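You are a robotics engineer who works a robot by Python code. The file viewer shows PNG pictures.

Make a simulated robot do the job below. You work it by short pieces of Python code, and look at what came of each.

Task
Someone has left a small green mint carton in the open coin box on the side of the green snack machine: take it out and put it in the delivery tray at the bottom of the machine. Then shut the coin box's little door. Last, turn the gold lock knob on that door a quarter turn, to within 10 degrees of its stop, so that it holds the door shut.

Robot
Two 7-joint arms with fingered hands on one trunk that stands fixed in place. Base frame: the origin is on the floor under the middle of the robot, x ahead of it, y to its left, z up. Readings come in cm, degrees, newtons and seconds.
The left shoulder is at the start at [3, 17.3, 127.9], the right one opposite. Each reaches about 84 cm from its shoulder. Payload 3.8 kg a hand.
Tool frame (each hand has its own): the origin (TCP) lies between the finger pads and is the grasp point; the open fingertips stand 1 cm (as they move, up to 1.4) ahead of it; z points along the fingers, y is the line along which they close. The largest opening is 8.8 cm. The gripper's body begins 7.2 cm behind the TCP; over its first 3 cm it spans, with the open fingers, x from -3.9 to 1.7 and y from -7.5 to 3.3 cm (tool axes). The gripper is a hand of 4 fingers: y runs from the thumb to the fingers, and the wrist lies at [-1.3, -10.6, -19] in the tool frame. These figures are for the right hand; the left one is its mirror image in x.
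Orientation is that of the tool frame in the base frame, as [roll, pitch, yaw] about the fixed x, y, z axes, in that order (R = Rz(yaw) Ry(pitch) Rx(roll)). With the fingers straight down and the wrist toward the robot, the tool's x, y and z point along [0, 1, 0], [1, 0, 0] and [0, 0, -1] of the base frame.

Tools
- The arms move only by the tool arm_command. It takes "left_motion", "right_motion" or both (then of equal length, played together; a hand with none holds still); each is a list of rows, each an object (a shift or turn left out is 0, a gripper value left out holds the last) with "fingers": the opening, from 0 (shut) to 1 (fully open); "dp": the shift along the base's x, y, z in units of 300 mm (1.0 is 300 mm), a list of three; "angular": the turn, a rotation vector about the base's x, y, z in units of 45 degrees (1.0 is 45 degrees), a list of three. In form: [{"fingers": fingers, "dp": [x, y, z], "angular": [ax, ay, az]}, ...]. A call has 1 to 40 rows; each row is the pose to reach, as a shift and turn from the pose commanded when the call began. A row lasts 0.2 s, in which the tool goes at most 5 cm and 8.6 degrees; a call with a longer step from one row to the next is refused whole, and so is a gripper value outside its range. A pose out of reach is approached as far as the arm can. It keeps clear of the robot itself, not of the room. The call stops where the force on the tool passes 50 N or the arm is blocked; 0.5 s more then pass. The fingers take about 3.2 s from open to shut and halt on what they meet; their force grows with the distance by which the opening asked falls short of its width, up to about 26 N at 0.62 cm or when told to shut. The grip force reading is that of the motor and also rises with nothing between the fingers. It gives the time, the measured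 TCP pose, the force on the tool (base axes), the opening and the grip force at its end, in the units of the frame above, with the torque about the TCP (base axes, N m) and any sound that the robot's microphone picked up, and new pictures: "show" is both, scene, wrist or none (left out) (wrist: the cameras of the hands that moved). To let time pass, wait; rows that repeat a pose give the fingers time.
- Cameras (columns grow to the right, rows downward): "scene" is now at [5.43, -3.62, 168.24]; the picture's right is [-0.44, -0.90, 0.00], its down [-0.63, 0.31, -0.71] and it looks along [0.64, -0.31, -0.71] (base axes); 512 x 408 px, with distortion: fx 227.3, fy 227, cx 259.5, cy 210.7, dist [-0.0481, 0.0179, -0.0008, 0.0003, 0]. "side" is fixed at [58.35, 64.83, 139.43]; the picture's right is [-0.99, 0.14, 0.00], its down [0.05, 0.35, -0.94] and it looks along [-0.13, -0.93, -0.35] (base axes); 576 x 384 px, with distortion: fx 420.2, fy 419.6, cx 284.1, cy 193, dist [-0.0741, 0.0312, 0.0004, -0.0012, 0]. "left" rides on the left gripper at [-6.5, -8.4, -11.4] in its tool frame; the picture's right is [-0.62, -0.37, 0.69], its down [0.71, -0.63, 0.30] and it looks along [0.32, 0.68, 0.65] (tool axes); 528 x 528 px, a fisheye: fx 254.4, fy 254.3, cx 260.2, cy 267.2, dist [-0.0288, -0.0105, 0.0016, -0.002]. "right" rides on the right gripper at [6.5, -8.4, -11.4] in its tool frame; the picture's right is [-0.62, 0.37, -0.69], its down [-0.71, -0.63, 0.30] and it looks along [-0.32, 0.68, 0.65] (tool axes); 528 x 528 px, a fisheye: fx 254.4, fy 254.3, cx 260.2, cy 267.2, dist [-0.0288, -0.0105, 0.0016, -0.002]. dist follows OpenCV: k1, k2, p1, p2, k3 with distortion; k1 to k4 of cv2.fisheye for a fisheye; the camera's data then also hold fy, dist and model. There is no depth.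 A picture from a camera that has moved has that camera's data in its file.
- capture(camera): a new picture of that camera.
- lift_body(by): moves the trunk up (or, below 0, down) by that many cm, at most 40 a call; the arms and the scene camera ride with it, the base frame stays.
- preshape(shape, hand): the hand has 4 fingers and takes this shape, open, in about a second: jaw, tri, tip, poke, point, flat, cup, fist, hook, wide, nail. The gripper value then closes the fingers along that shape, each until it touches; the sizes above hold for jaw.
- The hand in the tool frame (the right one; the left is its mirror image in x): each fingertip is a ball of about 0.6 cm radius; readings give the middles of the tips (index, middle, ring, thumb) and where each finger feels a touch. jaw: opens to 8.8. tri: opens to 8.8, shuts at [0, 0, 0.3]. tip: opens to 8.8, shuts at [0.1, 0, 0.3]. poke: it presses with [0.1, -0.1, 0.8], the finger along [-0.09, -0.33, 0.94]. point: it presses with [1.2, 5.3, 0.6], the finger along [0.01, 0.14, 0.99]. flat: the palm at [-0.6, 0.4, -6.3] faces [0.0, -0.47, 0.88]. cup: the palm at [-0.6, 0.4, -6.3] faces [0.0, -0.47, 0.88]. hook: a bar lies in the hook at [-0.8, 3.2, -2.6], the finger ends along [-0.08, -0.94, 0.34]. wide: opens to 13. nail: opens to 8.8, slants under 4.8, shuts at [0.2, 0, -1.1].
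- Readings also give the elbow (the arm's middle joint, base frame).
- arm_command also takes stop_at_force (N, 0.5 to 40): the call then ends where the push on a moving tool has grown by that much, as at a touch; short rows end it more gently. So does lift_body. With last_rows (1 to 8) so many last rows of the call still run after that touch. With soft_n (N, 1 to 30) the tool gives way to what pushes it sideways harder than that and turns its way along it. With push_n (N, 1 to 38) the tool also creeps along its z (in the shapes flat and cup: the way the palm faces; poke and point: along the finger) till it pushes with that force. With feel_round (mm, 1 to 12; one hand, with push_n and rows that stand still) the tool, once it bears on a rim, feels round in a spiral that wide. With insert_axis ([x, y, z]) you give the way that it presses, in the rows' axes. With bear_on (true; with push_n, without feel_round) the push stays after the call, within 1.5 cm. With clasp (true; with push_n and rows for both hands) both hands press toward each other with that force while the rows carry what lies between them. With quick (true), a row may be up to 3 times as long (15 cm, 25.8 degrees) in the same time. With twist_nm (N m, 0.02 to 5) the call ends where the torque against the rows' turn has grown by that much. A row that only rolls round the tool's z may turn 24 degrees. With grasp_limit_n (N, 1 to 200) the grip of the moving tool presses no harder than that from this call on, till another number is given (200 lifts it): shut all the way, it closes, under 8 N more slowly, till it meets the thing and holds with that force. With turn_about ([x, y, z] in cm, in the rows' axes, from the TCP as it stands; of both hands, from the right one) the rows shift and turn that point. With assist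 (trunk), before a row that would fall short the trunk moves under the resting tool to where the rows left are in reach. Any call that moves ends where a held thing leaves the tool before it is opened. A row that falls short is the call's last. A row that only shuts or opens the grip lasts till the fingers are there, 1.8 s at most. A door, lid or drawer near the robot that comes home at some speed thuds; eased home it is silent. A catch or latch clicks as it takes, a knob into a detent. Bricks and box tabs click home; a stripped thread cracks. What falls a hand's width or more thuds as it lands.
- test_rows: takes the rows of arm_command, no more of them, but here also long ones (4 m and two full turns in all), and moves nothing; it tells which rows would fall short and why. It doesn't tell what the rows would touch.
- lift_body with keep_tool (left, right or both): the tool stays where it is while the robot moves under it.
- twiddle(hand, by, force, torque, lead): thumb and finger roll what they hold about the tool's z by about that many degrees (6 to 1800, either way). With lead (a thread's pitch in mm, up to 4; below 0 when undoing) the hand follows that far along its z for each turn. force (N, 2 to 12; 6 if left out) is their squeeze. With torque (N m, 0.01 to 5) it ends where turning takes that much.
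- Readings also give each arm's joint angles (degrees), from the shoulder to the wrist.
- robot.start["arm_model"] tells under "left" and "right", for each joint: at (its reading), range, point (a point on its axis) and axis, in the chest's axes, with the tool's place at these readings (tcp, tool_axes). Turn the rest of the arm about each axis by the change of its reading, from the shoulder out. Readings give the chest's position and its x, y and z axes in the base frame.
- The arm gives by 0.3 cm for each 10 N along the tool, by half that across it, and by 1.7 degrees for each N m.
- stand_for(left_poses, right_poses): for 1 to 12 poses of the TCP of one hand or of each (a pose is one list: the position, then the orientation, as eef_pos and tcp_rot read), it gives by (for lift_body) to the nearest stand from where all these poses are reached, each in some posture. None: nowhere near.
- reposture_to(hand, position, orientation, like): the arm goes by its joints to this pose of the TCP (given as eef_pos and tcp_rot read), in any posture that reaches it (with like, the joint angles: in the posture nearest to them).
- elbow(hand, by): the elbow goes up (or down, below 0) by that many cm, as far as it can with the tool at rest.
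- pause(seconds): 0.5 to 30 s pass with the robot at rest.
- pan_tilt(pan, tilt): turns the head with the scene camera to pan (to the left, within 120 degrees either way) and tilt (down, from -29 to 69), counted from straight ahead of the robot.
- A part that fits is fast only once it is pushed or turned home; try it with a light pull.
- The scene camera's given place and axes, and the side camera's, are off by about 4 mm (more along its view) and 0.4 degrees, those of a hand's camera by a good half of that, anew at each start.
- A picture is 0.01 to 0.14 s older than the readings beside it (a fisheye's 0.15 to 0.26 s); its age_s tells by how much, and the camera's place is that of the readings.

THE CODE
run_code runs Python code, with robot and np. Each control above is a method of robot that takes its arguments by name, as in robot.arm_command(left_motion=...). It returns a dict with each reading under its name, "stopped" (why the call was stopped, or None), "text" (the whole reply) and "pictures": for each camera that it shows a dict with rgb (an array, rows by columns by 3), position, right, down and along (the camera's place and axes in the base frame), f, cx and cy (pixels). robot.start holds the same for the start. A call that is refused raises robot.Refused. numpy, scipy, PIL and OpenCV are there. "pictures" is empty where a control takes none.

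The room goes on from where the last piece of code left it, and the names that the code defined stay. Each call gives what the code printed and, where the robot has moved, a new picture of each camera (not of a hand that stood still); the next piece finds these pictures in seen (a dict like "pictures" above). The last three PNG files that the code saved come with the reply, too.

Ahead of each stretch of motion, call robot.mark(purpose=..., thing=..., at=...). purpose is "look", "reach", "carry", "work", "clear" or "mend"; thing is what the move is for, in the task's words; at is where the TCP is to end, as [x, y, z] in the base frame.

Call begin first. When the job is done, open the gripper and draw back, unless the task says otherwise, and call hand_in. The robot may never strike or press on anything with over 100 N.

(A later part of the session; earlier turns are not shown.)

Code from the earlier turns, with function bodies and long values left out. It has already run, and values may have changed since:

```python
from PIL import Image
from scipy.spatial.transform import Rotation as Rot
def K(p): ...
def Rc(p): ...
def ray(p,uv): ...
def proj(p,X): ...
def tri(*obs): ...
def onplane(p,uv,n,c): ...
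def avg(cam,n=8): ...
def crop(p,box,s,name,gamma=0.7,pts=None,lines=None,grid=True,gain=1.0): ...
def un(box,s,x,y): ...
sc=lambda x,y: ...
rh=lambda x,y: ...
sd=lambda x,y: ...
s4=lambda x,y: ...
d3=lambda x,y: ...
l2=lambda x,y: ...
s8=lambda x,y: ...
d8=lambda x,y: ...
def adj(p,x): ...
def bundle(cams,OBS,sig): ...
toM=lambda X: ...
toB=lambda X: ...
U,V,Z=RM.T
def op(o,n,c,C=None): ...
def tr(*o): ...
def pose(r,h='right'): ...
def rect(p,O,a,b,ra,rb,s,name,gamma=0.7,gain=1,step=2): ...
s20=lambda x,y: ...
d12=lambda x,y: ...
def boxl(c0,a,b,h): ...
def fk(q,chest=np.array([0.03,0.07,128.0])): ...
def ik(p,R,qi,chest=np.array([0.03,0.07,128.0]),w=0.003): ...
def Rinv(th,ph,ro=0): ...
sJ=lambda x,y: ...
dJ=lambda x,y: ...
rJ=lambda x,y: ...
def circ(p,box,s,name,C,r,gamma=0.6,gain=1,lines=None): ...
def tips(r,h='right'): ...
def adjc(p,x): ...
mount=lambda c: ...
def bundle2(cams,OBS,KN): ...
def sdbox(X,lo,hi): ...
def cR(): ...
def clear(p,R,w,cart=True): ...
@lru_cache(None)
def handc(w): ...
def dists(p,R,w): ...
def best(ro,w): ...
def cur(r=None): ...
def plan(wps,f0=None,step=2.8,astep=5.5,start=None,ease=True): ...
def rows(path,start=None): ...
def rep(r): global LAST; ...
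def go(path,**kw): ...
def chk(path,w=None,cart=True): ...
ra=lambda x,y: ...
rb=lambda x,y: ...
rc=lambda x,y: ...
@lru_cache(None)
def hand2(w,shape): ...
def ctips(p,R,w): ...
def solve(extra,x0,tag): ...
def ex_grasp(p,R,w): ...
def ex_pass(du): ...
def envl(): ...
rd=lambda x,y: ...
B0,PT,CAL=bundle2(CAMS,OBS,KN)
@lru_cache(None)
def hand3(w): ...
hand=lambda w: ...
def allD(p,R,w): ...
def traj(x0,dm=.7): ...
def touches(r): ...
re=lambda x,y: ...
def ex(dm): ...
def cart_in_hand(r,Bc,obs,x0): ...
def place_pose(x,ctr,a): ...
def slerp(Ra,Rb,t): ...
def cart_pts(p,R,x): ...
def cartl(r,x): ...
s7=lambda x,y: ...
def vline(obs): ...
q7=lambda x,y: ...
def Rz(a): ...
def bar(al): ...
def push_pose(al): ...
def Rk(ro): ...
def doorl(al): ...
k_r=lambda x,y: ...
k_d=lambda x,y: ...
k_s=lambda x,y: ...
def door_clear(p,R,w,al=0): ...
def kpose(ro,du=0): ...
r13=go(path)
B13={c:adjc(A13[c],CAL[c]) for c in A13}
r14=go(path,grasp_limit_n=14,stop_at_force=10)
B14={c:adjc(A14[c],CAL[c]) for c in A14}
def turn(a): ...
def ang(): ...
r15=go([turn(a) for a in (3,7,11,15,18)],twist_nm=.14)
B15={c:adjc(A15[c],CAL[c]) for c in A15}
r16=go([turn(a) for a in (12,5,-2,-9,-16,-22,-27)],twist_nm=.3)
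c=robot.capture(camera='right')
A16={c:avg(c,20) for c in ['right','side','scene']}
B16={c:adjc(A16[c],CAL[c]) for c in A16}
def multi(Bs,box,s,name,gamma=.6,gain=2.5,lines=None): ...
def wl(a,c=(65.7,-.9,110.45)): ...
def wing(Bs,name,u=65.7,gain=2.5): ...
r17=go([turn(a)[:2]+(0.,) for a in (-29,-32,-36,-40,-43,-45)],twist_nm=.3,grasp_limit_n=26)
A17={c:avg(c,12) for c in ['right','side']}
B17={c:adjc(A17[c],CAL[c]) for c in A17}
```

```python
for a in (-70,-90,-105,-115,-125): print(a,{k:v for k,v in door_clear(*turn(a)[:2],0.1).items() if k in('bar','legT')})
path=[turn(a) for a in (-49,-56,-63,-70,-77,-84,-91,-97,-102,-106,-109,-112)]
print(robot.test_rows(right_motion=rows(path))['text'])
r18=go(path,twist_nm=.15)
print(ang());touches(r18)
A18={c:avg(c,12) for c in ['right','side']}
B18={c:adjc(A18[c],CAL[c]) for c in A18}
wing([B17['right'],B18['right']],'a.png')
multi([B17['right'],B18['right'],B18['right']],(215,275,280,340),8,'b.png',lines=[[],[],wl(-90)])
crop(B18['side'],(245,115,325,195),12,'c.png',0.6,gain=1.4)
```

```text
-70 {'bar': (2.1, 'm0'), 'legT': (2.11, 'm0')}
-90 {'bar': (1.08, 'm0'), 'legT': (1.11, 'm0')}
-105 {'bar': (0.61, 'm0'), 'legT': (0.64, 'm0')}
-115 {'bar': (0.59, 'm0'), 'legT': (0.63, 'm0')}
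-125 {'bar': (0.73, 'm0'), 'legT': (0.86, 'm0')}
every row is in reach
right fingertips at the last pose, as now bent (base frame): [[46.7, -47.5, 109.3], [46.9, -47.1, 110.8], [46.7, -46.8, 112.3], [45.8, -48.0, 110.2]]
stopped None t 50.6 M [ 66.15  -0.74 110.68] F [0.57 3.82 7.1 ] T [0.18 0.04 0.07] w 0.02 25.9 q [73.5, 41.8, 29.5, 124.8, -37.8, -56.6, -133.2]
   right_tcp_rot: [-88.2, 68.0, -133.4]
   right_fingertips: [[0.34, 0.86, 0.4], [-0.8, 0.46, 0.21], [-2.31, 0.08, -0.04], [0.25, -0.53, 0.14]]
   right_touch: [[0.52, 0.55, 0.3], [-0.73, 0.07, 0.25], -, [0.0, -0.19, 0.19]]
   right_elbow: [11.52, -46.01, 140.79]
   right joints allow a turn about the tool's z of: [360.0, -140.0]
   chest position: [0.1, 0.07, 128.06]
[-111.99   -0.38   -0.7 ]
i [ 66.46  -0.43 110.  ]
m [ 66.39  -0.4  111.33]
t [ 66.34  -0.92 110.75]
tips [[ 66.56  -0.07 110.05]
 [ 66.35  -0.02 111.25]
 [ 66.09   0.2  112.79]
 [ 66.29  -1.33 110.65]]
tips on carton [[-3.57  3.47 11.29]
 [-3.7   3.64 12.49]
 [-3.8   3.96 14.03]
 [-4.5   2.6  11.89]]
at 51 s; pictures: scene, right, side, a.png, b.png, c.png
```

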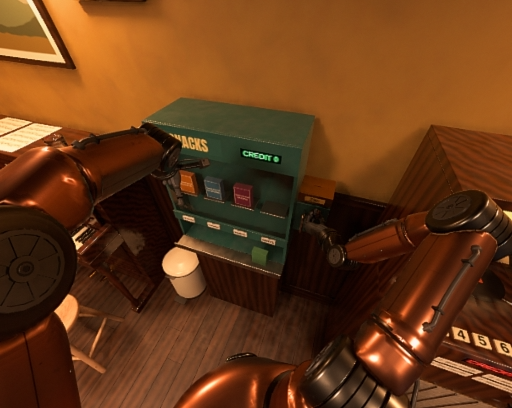

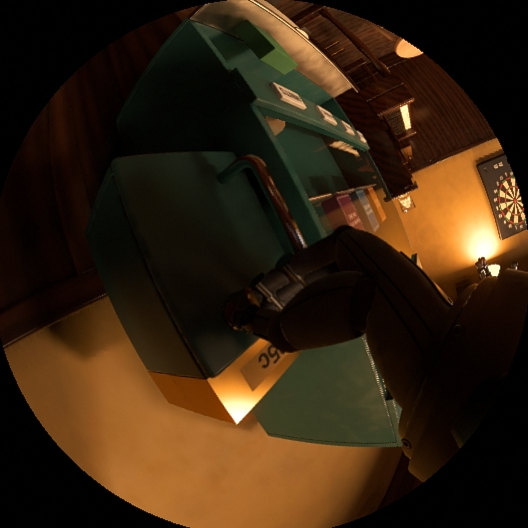

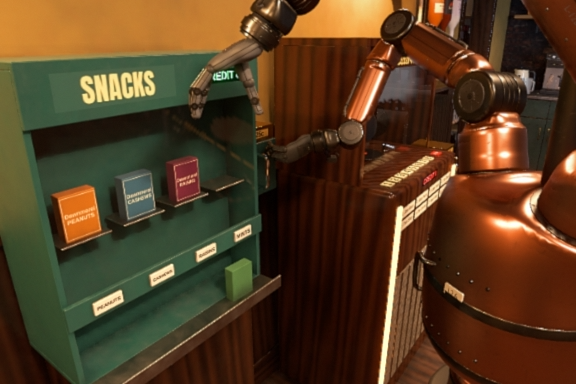

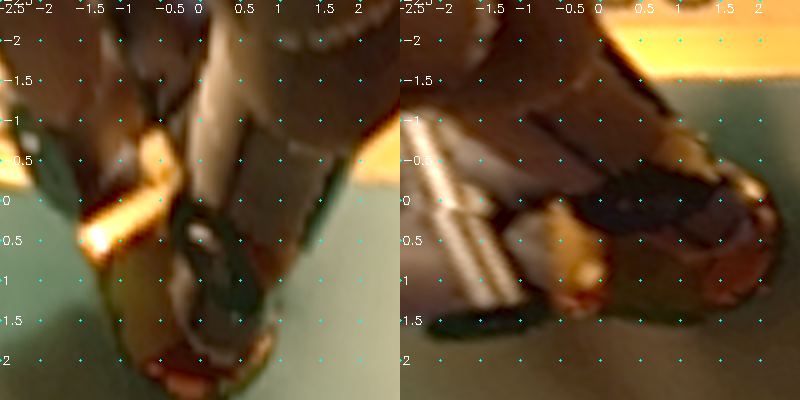

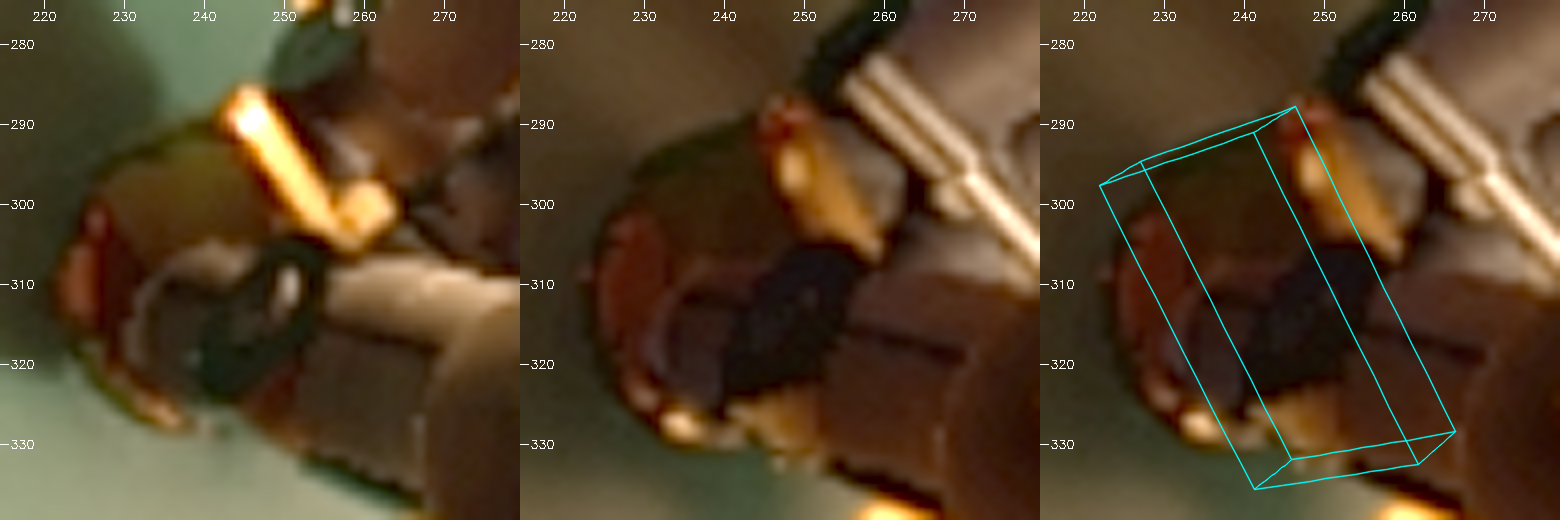

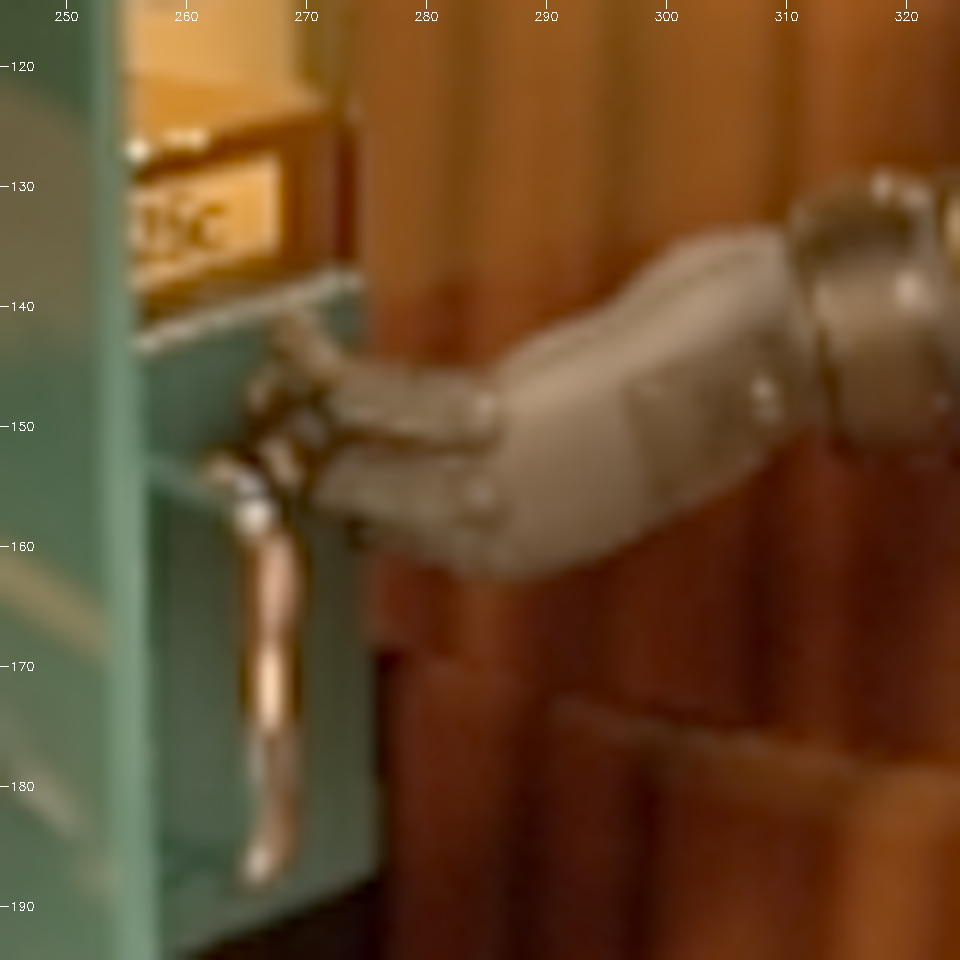

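```python
p,R=cur();pe=p+[-11,-1,0];Re=slerp(R,Rinv(10,15),.9)
robot.mark(purpose='clear',thing='gold lock knob',at=toB(pe).tolist())
path=[(p,R,.18),(p+[-.7,0,0],R,.18),(p+[-2,0,0],R,.18),(p+[-3.8,-.1,0],slerp(R,Re,.1),.24),(p+[-6,-.4,0],slerp(R,Re,.35),.3),(p+[-8.2,-.7,0],slerp(R,Re,.62),.36),(p+[-10,-.9,0],slerp(R,Re,.86),.42),(pe,Re,.48)]
r19=go(path)
A19={c:avg(c,12) for c in ['right','side','scene']}
B19={c:adjc(A19[c],CAL[c]) for c in A19}
rect(B19['right'],toB([65.7,-.9,110.45]),-V,-Z,(-4,4),(-4,4),100,'a.png',0.55,2.5,.5)
crop(B19['right'],(110,190,320,400),4.5,'b.png',0.55,lines=doorl(0),gain=1.5)
crop(B19['side'],(200,110,340,320),5,'c.png',0.6,gain=1.2)
```

```text
stopped None t 54.1 M [ 55.58  -2.01 110.11] F [-0.07 -0.64  0.3 ] T [-0.01 -0.01 -0.01] w 4.1 0.2 q [81.1, 43.1, 33.9, 146.7, -31.0, -75.3, -125.7]
   right_tcp_rot: [-165.1, 76.8, 141.2]
   right_fingertips: [[0.53, 2.77, 0.3], [-0.88, 2.79, 0.32], [-2.29, 2.74, -0.07], [-0.07, -2.77, 0.21]]
   right_elbow: [8.63, -46.89, 140.01]
   right hand out of reach, approached as far as the arm can: row 8 (row 8: joint 4 at its end (1 is at the shoulder); short by 0.4 cm and 1.0 degrees)
   right joints allow a turn about the tool's z of: [130.0, 0.0]
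   chest position: [0.03, -0.02, 128.0]
at 54 s; pictures: scene, right, side, a.png, b.png, c.png
```

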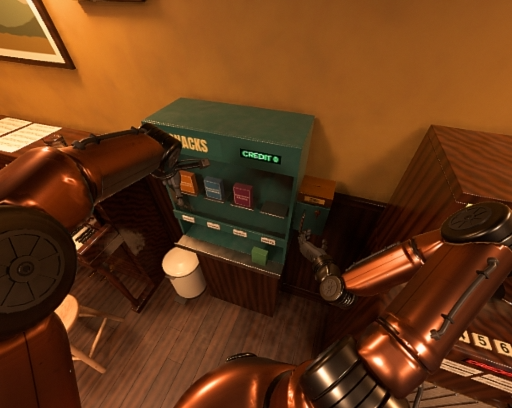

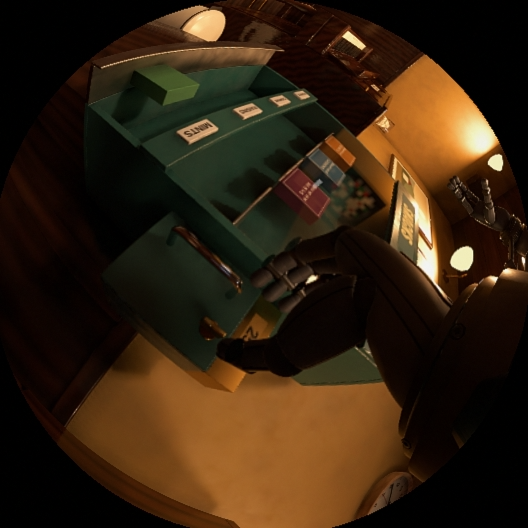

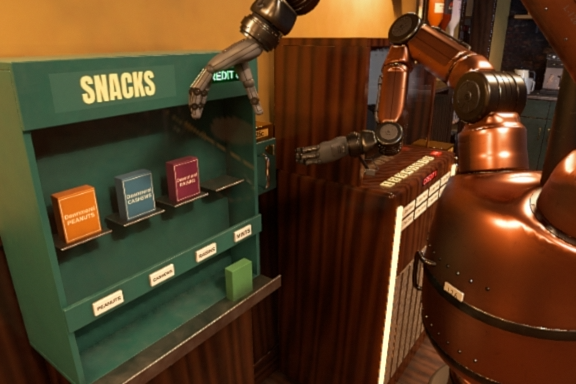

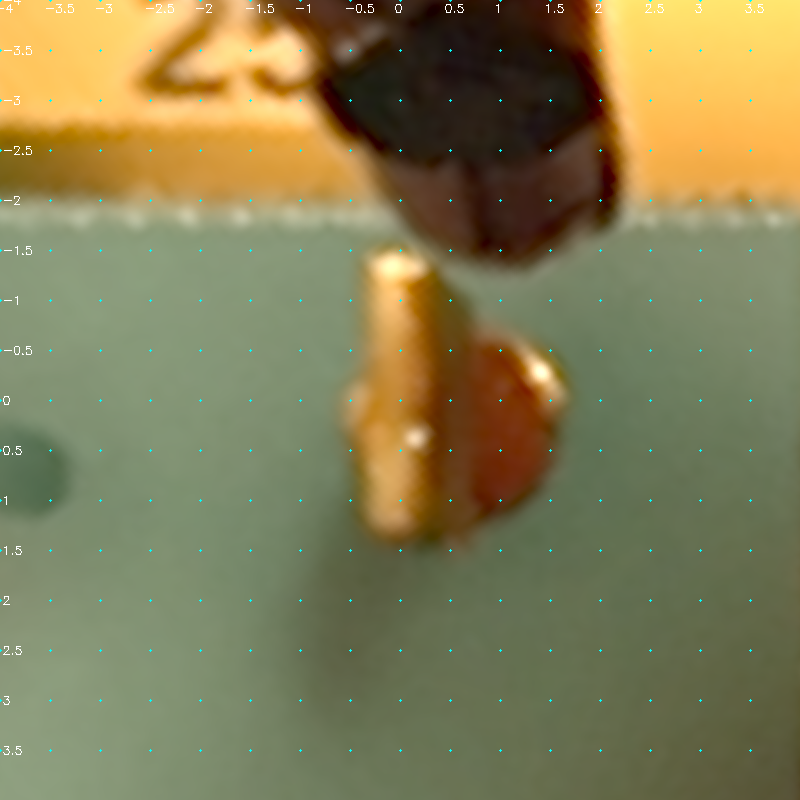

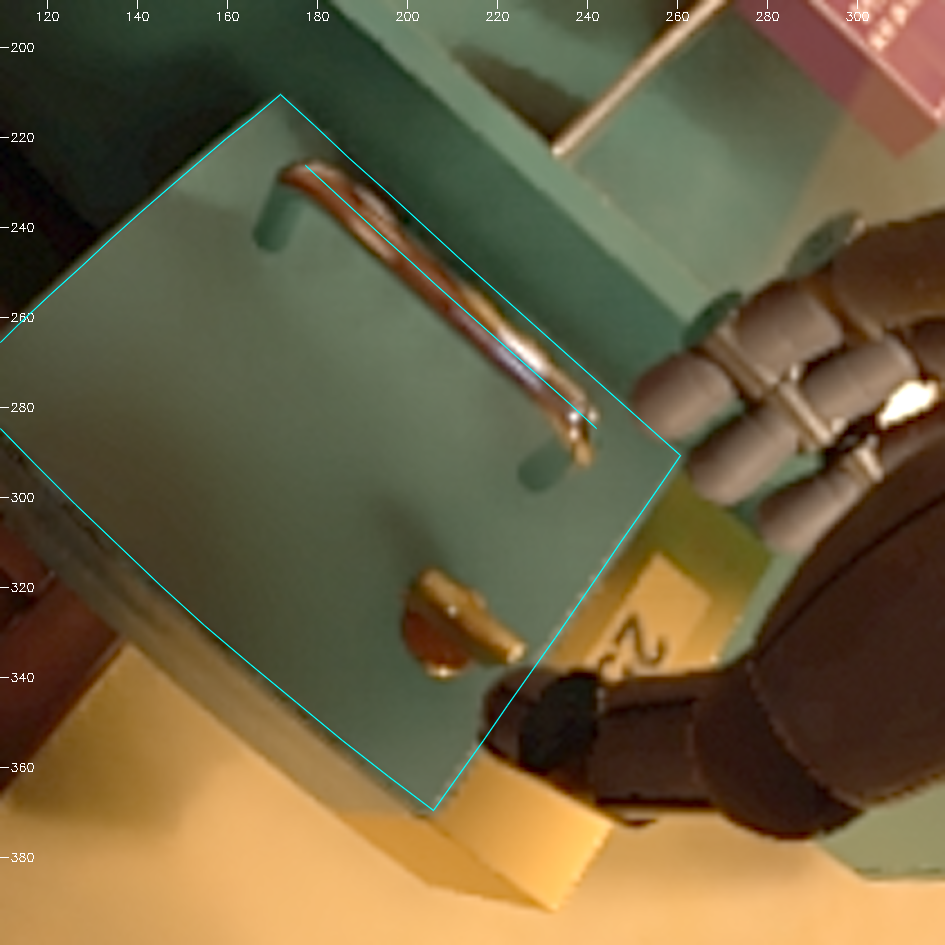

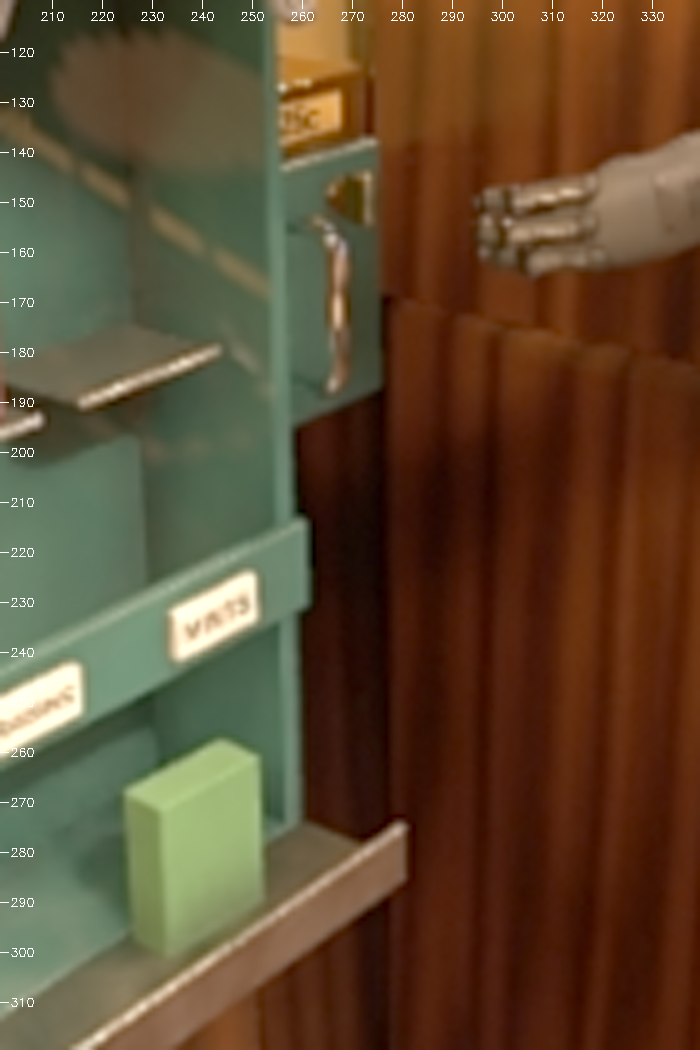

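Request:
hand_in()

```text
Handed in.
```

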